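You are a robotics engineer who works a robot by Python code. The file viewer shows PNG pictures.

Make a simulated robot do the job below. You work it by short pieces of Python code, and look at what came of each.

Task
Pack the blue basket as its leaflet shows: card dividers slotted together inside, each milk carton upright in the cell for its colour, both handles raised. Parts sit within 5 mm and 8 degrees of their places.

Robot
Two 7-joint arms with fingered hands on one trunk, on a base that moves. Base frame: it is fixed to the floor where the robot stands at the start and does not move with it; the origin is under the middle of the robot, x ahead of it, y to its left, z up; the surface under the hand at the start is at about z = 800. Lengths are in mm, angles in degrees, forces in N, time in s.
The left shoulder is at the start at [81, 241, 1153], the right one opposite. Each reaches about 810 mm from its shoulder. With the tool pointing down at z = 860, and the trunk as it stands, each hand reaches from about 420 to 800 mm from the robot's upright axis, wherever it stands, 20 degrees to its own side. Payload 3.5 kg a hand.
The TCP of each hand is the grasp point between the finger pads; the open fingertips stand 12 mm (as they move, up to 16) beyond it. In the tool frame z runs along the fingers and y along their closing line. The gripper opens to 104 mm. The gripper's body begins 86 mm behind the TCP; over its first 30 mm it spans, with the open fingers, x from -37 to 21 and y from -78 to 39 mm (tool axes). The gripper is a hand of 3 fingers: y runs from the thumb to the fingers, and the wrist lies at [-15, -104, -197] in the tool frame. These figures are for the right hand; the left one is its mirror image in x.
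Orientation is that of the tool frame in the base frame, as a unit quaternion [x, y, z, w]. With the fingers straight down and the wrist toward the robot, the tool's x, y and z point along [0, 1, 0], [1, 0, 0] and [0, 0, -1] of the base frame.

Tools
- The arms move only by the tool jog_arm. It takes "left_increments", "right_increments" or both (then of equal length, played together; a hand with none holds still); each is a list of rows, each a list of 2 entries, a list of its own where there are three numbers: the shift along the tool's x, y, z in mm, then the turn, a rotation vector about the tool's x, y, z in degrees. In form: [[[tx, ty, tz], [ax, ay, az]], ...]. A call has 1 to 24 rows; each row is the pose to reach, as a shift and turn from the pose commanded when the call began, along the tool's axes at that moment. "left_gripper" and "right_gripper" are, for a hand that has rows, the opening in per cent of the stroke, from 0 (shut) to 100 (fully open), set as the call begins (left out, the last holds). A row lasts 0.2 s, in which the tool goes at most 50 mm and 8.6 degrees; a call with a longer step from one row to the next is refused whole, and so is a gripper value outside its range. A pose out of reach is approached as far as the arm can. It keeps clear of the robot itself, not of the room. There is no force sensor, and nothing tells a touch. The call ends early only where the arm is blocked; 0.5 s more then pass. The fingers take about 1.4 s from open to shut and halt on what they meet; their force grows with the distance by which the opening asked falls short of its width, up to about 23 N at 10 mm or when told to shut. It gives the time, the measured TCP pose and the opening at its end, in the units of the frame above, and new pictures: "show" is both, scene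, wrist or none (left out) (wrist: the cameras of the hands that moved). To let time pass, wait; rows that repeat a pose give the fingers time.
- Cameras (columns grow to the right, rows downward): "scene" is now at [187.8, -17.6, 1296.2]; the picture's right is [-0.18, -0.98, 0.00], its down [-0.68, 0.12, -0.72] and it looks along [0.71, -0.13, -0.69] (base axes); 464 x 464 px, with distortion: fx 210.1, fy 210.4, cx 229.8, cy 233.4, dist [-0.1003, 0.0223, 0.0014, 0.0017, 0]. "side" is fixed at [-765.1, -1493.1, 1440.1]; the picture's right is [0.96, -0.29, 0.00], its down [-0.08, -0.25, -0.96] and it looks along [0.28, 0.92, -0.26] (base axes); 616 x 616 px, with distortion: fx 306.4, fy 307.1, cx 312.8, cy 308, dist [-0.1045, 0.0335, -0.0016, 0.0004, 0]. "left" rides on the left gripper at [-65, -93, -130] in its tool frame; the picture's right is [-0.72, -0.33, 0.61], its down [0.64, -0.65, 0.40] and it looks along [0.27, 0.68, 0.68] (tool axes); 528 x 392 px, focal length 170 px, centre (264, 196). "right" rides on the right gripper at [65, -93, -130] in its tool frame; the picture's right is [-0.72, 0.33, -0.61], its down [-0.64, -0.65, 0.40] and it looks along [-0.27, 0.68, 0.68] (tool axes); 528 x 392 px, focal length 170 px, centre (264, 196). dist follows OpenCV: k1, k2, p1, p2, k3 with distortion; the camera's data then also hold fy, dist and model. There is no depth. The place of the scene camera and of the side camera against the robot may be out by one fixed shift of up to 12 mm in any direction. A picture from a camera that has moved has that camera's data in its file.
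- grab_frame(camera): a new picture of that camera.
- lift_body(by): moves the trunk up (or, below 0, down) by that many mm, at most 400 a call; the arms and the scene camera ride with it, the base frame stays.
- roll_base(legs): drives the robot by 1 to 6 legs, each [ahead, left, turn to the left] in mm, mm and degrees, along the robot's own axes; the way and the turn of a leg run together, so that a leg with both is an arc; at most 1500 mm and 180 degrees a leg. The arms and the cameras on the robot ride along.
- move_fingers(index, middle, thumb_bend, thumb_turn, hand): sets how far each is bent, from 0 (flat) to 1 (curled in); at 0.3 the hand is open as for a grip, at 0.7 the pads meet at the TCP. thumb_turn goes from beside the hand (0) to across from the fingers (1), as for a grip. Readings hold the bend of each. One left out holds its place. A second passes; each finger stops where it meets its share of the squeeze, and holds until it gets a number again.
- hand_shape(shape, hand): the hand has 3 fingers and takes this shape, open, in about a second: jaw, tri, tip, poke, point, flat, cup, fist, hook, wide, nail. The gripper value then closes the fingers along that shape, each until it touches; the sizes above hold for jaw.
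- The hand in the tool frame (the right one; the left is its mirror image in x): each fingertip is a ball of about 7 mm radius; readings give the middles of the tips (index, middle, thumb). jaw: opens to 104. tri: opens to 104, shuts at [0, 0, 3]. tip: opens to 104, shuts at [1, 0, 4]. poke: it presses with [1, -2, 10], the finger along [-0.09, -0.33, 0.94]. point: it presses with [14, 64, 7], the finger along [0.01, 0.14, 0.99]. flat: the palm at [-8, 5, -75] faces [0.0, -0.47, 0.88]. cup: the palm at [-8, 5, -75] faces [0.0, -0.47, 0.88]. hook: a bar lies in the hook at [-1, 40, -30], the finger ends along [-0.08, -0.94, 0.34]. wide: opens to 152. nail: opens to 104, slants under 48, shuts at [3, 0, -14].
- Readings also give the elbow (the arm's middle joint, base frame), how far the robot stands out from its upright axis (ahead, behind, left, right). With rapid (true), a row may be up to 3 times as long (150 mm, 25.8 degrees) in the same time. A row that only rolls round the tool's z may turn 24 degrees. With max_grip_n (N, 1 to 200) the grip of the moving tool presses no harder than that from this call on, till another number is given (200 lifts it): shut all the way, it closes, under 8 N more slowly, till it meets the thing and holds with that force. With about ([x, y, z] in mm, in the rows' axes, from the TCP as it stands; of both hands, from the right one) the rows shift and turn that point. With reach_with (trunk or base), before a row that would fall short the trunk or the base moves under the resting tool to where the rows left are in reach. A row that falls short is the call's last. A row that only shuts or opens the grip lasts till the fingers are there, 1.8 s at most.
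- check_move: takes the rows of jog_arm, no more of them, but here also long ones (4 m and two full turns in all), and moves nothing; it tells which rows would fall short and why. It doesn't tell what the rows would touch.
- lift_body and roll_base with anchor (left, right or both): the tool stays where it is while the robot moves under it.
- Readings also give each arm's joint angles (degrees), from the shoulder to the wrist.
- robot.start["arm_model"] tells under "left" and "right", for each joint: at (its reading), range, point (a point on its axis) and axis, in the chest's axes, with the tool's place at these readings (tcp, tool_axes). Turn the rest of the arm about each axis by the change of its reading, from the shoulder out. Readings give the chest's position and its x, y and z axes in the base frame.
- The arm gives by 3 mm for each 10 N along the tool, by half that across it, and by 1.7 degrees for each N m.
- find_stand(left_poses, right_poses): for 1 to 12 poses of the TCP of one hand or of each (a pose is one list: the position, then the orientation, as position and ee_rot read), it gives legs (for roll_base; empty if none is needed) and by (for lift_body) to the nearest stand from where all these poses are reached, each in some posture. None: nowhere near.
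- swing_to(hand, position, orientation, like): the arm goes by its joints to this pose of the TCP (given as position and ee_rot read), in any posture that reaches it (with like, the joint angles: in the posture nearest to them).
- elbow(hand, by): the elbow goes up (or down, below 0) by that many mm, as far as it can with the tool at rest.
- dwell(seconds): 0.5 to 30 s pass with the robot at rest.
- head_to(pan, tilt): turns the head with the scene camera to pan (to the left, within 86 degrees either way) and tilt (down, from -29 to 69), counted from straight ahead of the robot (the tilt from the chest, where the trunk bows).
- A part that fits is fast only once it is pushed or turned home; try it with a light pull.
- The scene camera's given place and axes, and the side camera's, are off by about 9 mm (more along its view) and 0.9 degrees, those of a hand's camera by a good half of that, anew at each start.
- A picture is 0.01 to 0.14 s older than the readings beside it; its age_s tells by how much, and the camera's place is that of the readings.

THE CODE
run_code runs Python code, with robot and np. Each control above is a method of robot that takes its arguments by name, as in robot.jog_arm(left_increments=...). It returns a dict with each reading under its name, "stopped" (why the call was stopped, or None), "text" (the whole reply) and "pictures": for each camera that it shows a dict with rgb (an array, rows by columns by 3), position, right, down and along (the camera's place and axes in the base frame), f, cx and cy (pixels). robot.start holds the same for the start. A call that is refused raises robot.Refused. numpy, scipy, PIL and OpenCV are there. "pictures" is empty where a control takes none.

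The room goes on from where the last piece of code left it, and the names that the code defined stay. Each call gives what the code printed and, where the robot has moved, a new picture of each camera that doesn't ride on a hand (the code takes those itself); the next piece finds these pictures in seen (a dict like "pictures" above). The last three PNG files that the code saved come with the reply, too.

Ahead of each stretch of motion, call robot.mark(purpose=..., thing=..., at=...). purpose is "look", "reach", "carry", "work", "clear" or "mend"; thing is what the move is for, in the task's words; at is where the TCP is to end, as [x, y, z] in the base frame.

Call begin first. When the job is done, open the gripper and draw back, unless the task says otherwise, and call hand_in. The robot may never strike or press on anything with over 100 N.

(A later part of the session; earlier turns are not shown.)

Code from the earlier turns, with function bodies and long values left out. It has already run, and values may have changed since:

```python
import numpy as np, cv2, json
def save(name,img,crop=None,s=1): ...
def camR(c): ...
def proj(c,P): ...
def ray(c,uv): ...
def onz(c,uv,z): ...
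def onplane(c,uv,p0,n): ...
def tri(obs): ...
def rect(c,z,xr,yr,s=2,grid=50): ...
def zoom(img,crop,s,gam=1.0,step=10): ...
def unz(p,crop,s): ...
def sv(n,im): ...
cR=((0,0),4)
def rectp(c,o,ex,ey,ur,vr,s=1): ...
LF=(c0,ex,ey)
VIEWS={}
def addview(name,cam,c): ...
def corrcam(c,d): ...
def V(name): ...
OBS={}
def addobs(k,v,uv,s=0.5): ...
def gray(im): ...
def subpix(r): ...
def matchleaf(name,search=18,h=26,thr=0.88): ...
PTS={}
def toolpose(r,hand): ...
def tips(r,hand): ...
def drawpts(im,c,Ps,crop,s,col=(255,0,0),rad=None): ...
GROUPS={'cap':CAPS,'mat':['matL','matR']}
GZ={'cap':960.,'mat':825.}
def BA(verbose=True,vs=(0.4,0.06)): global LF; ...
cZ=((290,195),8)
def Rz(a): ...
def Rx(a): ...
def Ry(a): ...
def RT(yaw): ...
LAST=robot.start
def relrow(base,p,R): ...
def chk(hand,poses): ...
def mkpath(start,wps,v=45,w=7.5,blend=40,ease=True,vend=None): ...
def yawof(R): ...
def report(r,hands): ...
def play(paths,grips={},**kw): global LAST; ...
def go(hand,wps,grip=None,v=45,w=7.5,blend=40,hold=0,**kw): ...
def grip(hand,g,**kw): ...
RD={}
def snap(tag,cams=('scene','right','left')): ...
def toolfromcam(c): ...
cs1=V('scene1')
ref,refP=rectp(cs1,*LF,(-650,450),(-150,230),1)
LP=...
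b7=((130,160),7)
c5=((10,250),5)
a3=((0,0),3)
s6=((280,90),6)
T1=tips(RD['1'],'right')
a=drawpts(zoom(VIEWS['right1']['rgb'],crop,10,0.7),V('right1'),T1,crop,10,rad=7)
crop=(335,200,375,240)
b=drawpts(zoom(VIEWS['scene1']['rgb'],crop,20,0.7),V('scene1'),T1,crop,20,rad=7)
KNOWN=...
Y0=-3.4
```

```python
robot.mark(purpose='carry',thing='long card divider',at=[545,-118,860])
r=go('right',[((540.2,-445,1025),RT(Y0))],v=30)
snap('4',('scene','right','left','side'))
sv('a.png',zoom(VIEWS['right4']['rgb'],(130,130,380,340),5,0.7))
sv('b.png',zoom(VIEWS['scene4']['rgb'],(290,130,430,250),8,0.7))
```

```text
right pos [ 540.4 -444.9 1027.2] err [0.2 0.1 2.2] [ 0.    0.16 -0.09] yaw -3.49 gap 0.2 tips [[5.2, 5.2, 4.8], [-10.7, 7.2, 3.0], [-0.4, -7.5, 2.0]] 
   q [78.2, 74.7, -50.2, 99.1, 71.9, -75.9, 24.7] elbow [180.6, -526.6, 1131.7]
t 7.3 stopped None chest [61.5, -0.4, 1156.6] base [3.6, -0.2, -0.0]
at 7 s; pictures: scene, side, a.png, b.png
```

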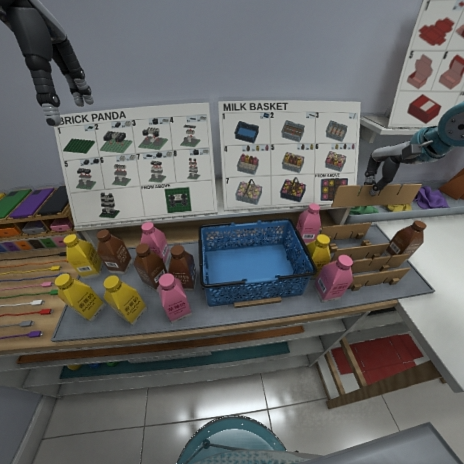

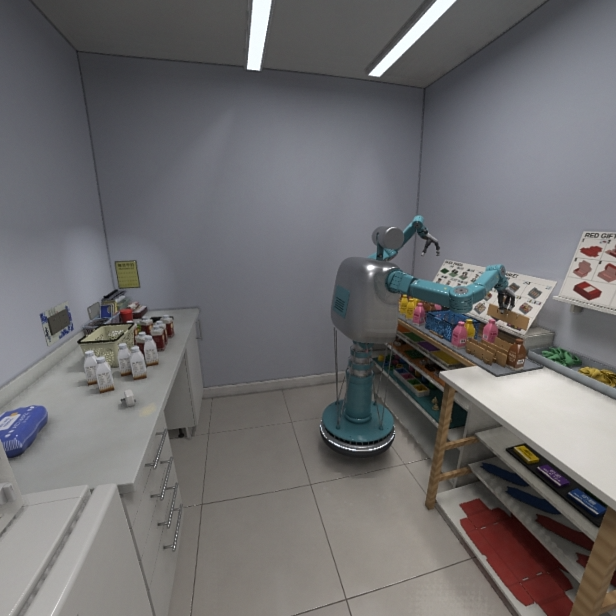

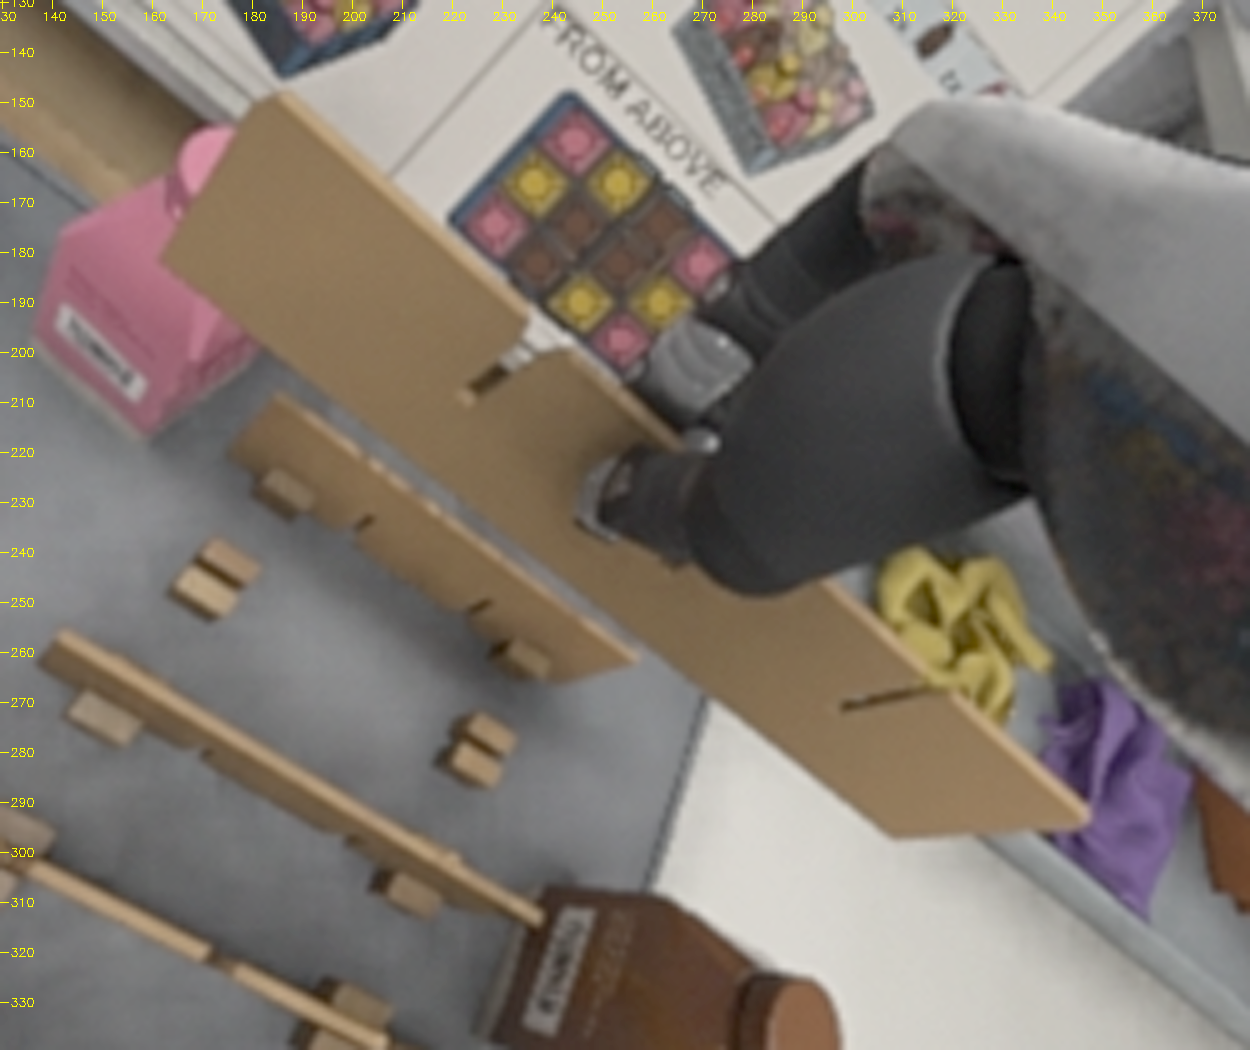

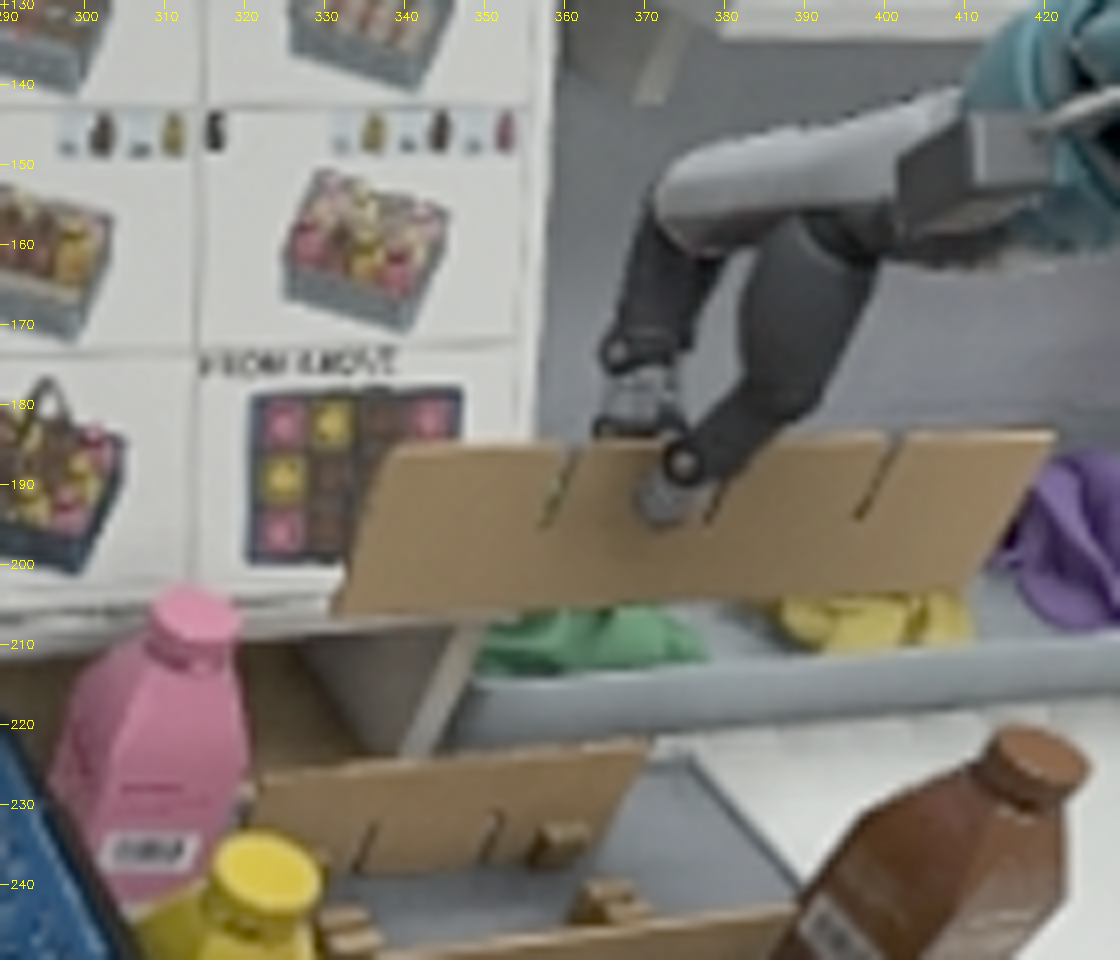

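```python
import time
def snap(tag,cams=('scene','right','left'),wait=0.8):
    time.sleep(wait); RD[tag]=LAST
    for c in cams: addview(c+tag,c,robot.grab_frame(camera=c)['pictures'][c])
snap('4',('scene','right','left','side'),0)
print(toolfromcam(VIEWS['right4'])[0])
r=go('right',[((546,-130,1025),RT(Y0)),((546,-117,985),RT(Y0))],v=45,blend=30)
snap('5',('scene','right','left','side'))
print(toolfromcam(VIEWS['right5'])[0])
sv('a.png',zoom(VIEWS['right5']['rgb'],(60,120,380,392),5,0.7))
sv('b.png',zoom(VIEWS['scene5']['rgb'],(185,150,335,310),8,0.7))
sv('c.png',zoom(VIEWS['left5']['rgb'],(380,100,528,300),7,0.7))
```

```text
[ 540.43377014 -444.75155175 1027.72013254]
right pos [ 545.5 -116.8  983.8] err [-0.5  0.2 -1.2] [-0.08  0.08 -0.09] yaw -3.49 gap 0.2 tips [[5.2, 5.2, 4.8], [-10.3, 5.4, 3.0], [-0.4, -7.5, 2.0]] 
   q [85.2, 31.3, -66.4, 110.6, 46.7, -98.9, 69.9] elbow [349.8, -376.7, 1095.0]
t 9.8 stopped None chest [62.6, 0.7, 1155.4] base [3.6, -0.2, -0.0]
[ 544.56117363 -118.15771033  984.57384438]
at 10 s; pictures: scene, side, a.png, b.png, c.png
```

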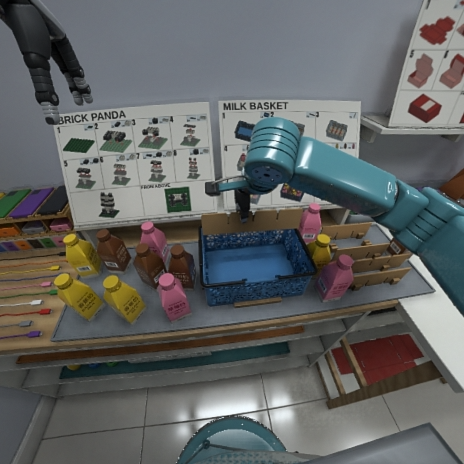

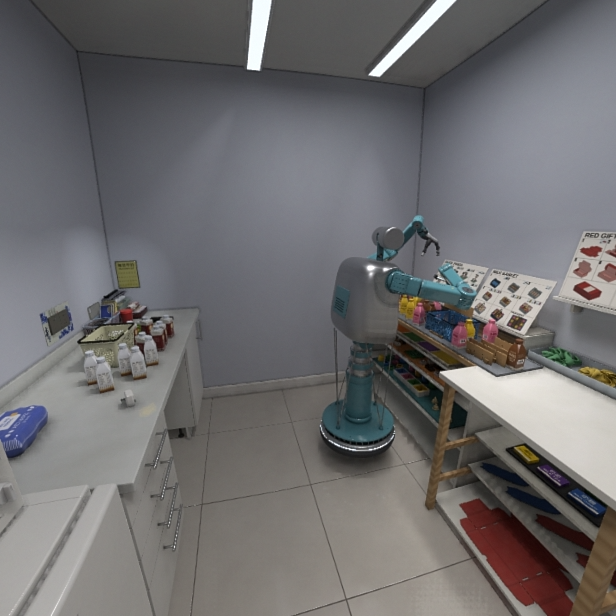

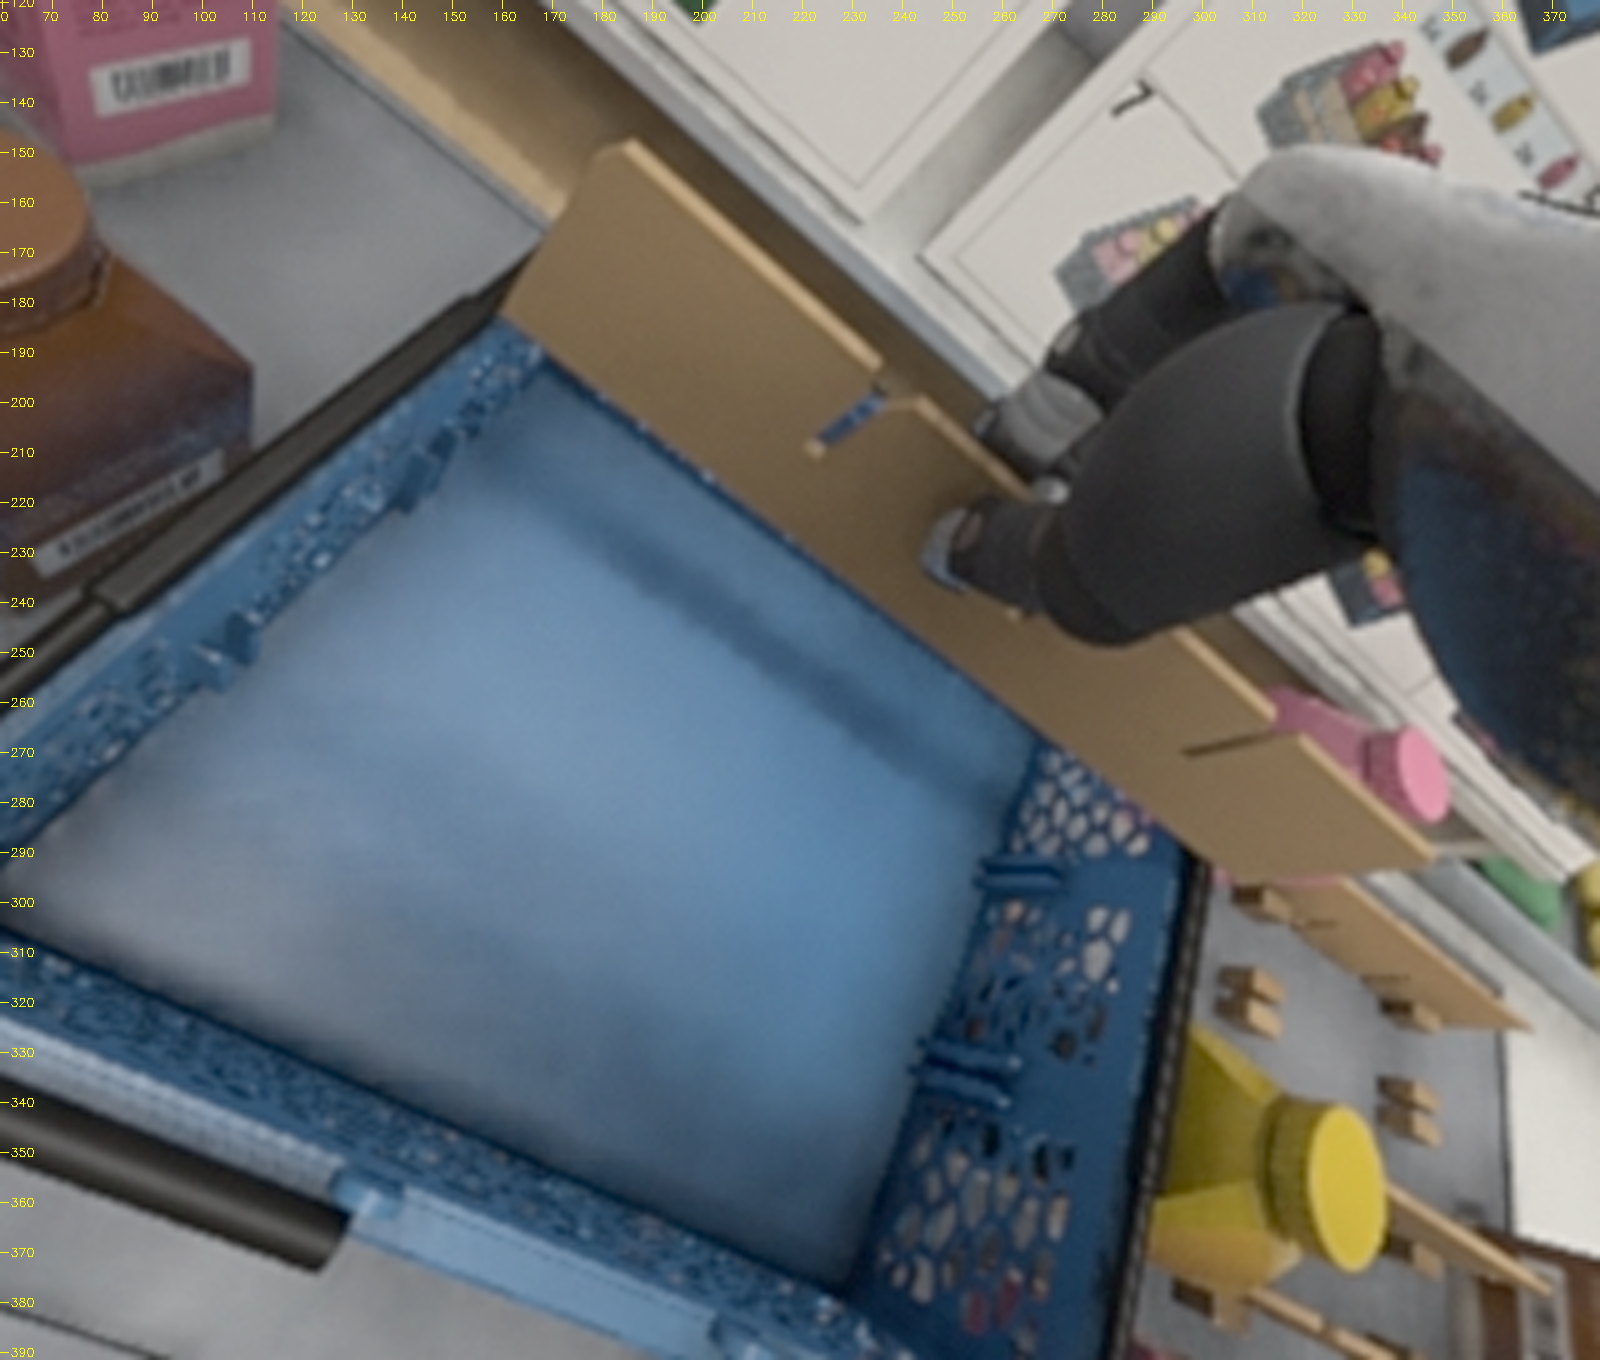

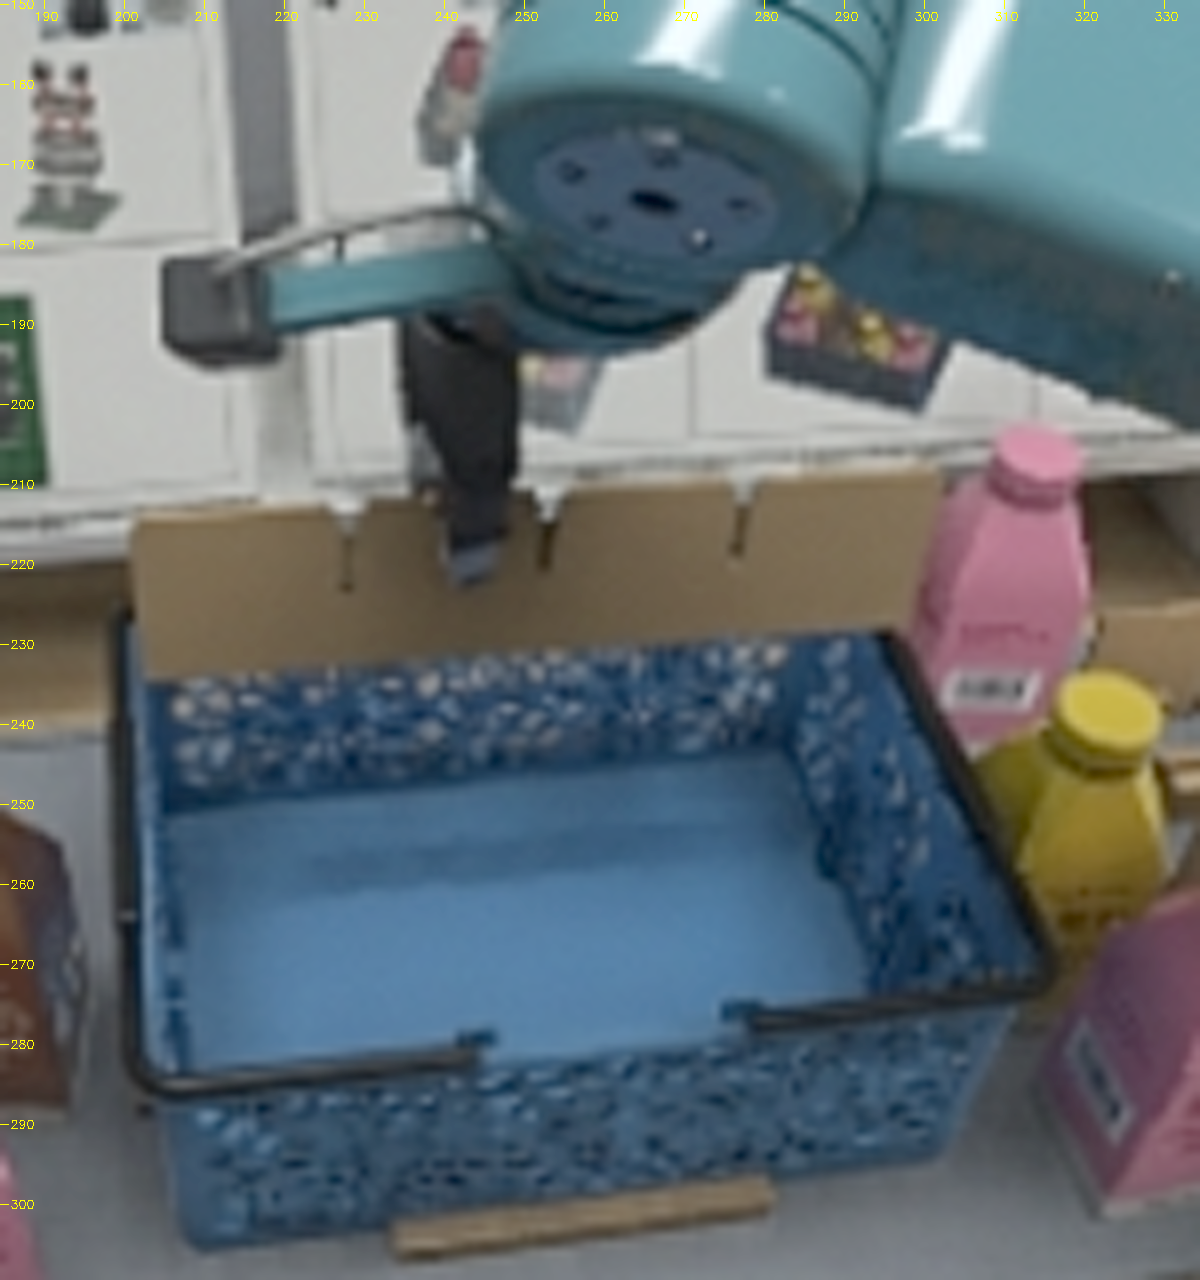

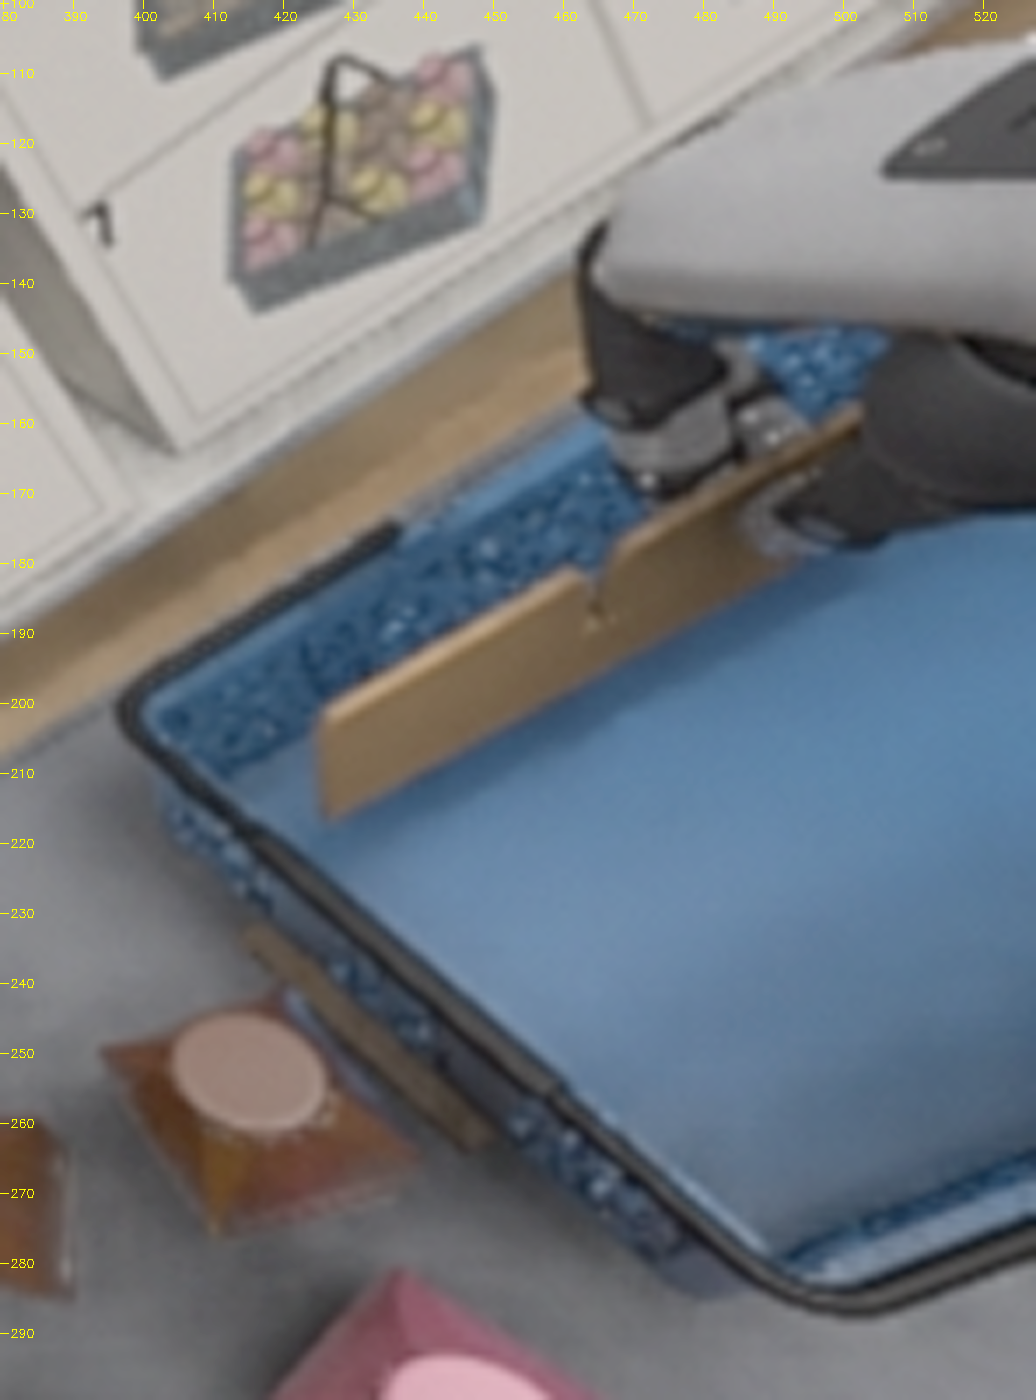

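```python
for nm in ['right2','right4','right5','scene4','scene5','left5']: print(nm,matchleaf(nm,search=8,thr=0.92))
a5=((60,120),5); r6=((130,130),6); r5=((130,130),5)
addobs('Y4','right5',unz((1345,1190),*a5),0.4); addobs('P3','right5',unz((1421,773),*a5),0.4)
for k,p in dict(D3l=(287,517),D3r=(1207,1182),D5l=(643,130),D5r=(1235,690),D4l=(312,131),D4r=(1307,985),D4s1=(645,408),D4s3=(1126,822),matFR=(1228,748)).items(): addobs(k,'right2',unz(p,*r6),0.35)
for k,p in dict(D3l=(60,636),D3r=(540,918),D5l=(278,397),D5r=(636,659),D2s2=(222,962)).items(): addobs(k,'right4',unz(p,*r5),0.35)
addobs('D3r','right5',unz((1553,1290),*a5),0.35); addobs('D5r','right5',unz((1530,1028),*a5),0.35)
GROUPS['div'].append('D5r')
t=time.time(); BA(); print(time.time()-t)
sv('a.png',np.hstack([rect(V('right5'),z,(400,640),(-290,10),2.5,20) for z in [808,908]]))
```

```text
right2 2
right4 10
right5 7
scene4 31
scene5 19
left5 15
  known scene0 [-0.5  0.2]
  known scene0 [-0.8 -0. ]
  known scene0 [-0.7 -0.3]
  known scene0 [0.1 1.4]
  known scene0 [-0.3  1.3]
  known scene0 [-0.4 -0.9]
  known left0 [ 0.2 -0.2]
  known left0 [ 0.2 -0.4]
  known left0 [-1.7 -4. ]
  known right0 [-0.3  0.4]
  known right0 [0.1 1.3]
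  known right0 [-0.1 -0.4]
  known right1 [-0.1  0.1]
  known right1 [0.1 0.7]
  known right1 [1.3 1. ]
  known scene1 [0.4 0.2]
scene [ 5.31  3.42 -7.68 -0.39  0.03  0.41] sd [1.11 1.1  0.82 0.13 0.1  0.09]
left [-4.43  6.12  8.71  0.71  0.13  0.51] sd [1.   1.16 1.03 0.17 0.14 0.1 ]
right [ 4.11  4.04 -3.73 -0.24  0.4  -0.54] sd [0.63 0.62 0.99 0.1  0.11 0.09]
side [ 4.9   1.43  4.95 -0.56  0.23  0.15] sd [5.98 5.67 5.18 0.14 0.19 0.21]
scene0 0.24 [('D4s3', array([ 1. , -0.2]))] [-0.16  0.04 -0.2  -0.    0.01  0.02]
right0 0.21 [] [ 0.17 -0.16 -0.11 -0.02  0.07 -0.03]
left0 0.3 [('B1', array([ 0.6, -1.2]))] [ 0.1  -0.04  0.13  0.01  0.01 -0.01]
side0 0.24 [] [ 0.01  0.01 -0.01 -0.   -0.   -0.  ]
scene1 0.08 [] [ 0.07 -0.01  0.06  0.   -0.01  0.  ]
right1 0.24 [] [-0.38  0.02  0.14  0.02 -0.06  0.04]
side1 0.23 [] [-0.   -0.    0.02 -0.    0.01  0.01]
right2 0.32 [] [-0.54  0.13  0.25 -0.03 -0.06 -0.02]
scene4 0.07 [] [ 0.05 -0.03  0.11  0.   -0.   -0.01]
right4 0.22 [] [ 0.35  0.2  -0.12 -0.01 -0.03 -0.  ]
scene5 0.05 [] [ 0.05  0.    0.02 -0.    0.   -0.01]
right5 0.19 [] [ 0.35 -0.14 -0.17  0.03  0.14  0.01]
left5 0.18 [] [-0.15  0.09 -0.09  0.01 -0.    0.02]
{'cap': np.float64(944.9068141012018), 'mat': np.float64(804.2927513799433), 'div': np.float64(867.3335838233454)} [1.  2.  1.2] leaf n [-0.8646  0.0548  0.4995] yaw -3.624035349107524
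Y1 [593.3 313.9 944.9] [2.5 1.9 1. ]
B1 [597.6 230.2 944.8] [1.7 1.2 1. ]
P1 [604.9 118.3 944.9] [1.4 0.9 1. ]
B2 [527.6 122.8 944.9] [1.2 0.9 1. ]
B3 [508.7  42.1 944.8] [1.1 0.8 1. ]
Y2 [469.1 287.2 944.9] [1.4 1.3 1. ]
Y3 [446.2 178.  944.9] [1.3 1.1 1. ]
P2 [432.1  64.4 944.9] [1.  0.8 1. ]
P3 [ 598.6 -338.3  945. ] [1.  0.7 1. ]
Y4 [ 476.5 -300.7  945. ] [0.9 1.  1. ]
P4 [ 408.2 -317.8  944.9] [1.4 1.5 1. ]
B4 [ 477.7 -600.4  944.9] [1.  1.5 1. ]
matL [402.9 370.9 804.3] [1.7 2.  2. ]
matR [ 346.  -631.7  804.3] [1.3 2.2 2. ]
D4l [ 543.8 -350.3  867.3] [1.  0.7 1.2]
D4r [ 530.2 -584.7  867.3] [1.1 1.3 1.2]
D4s1 [ 541.  -409.6  867.3] [1.  0.7 1.2]
D4s3 [ 534.2 -526.9  867.3] [1.1 1.1 1.2]
D5l [ 588.2 -384.6  867.4] [1.2 0.7 1.2]
D3l [ 497.1 -379.7  867.3] [0.9 0.6 1.2]
D3r [ 487.7 -552.9  867.4] [0.9 1.1 1.2]
matFR [ 626.2 -648.2  804.3] [2.  2.5 2. ]
D2l [ 454.  -345.4  867.3] [0.8 0.7 1.2]
D2r [ 440.9 -580.8  867.3] [0.9 1.2 1.2]
D2s1 [ 451.2 -404.6  867.3] [0.8 0.7 1.2]
D2s2 [ 447.5 -463.9  867.3] [0.8 0.8 1.2]
D2s3 [ 444.1 -522.4  867.4] [0.9 1.  1.2]
D1l [ 407.4 -375.   867.3] [0.8 0.7 1.2]
D1r [ 398.9 -549.5  867.3] [1.3 1.8 1.2]
D4s2 [ 539.7 -468.8  867.3] [2.6 2.7 1.2]
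D5r [ 580.4 -557.3  867.4] [1.2 1.3 1.2]
14.077054500579834
at 10 s; pictures: a.png
```

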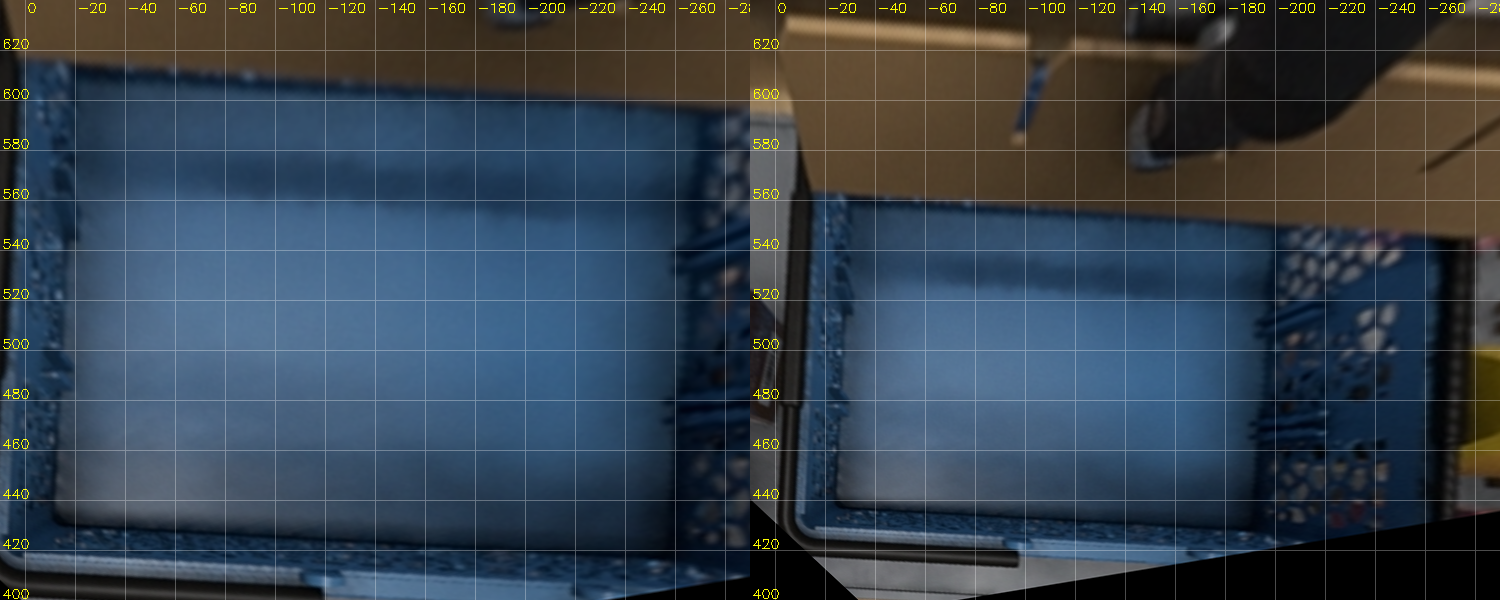

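```python
BK=dict(x=513.5,y=-139.5,yaw=-3.3)
def bk(P): return np.asarray(P,float)@Rz(BK['yaw']).T+np.array([BK['x'],BK['y'],0])
def tobk(P): return (np.asarray(P,float)-np.array([BK['x'],BK['y'],0]))@Rz(BK['yaw'])
def rectg(c,fn,ur,vr,s,grid=10,gam=0.6,al=0.25):
    us=np.linspace(ur[0],ur[1],int(abs(ur[1]-ur[0])*s)+1); vs=np.linspace(vr[0],vr[1],int(abs(vr[1]-vr[0])*s)+1)
    U,Vv=np.meshgrid(us,vs); uv=proj(c,fn(U,Vv)).astype(np.float32)
    im=cv2.remap(c['rgb'],uv[...,0],uv[...,1],cv2.INTER_CUBIC); im=(255*(im/255.)**gam).astype(np.uint8)
    if grid:
        ov=im.copy(); tx=[]
        for u in np.arange(np.ceil(min(ur)/grid)*grid,max(ur)+.1,grid):
            x=int(round(abs(u-ur[0])*s)); cv2.line(ov,(x,0),(x,im.shape[0]),(255,255,255),1); tx.append(('%d'%u,(x+1,10)))
        for v in np.arange(np.ceil(min(vr)/grid)*grid,max(vr)+.1,grid):
            y=int(round(abs(v-vr[0])*s)); cv2.line(ov,(0,y),(im.shape[1],y),(255,255,255),1); tx.append(('%d'%v,(1,y-1)))
        im=cv2.addWeighted(im,1-al,ov,al,0)
        for t_,p in tx: cv2.putText(im,t_,p,0,0.35,(255,255,0),1)
    return im
def wallY(y): return lambda U,W: bk(np.stack([U,np.full_like(U,y),W],-1))
def wallX(x): return lambda U,W: bk(np.stack([np.full_like(U,x),U,W],-1))
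def topZ(z): return lambda U,W: bk(np.stack([W,U,np.full_like(U,z)],-1))
sv('a.png',np.vstack([np.hstack([rectg(V(v),wallY(-118),(95,-95),(925,795),4) for v in ['right5','scene5']]),np.hstack([rectg(V(v),wallY(118),(-95,95),(925,795),4) for v in ['right5','right0']])]))
sv('b.png',np.vstack([np.hstack([rectg(V(v),topZ(908),(140,-140),(110,-110),2.8,20) for v in vv]) for vv in [['right5','scene0'],['right0','left0']]]))
sv('c.png',np.vstack([np.hstack([rectg(V(v),topZ(808),(140,-140),(110,-110),2.8,20) for v in vv]) for vv in [['right5','scene0'],['right0','left0']]]))
```

```text
at 10 s; pictures: a.png, b.png, c.png
```

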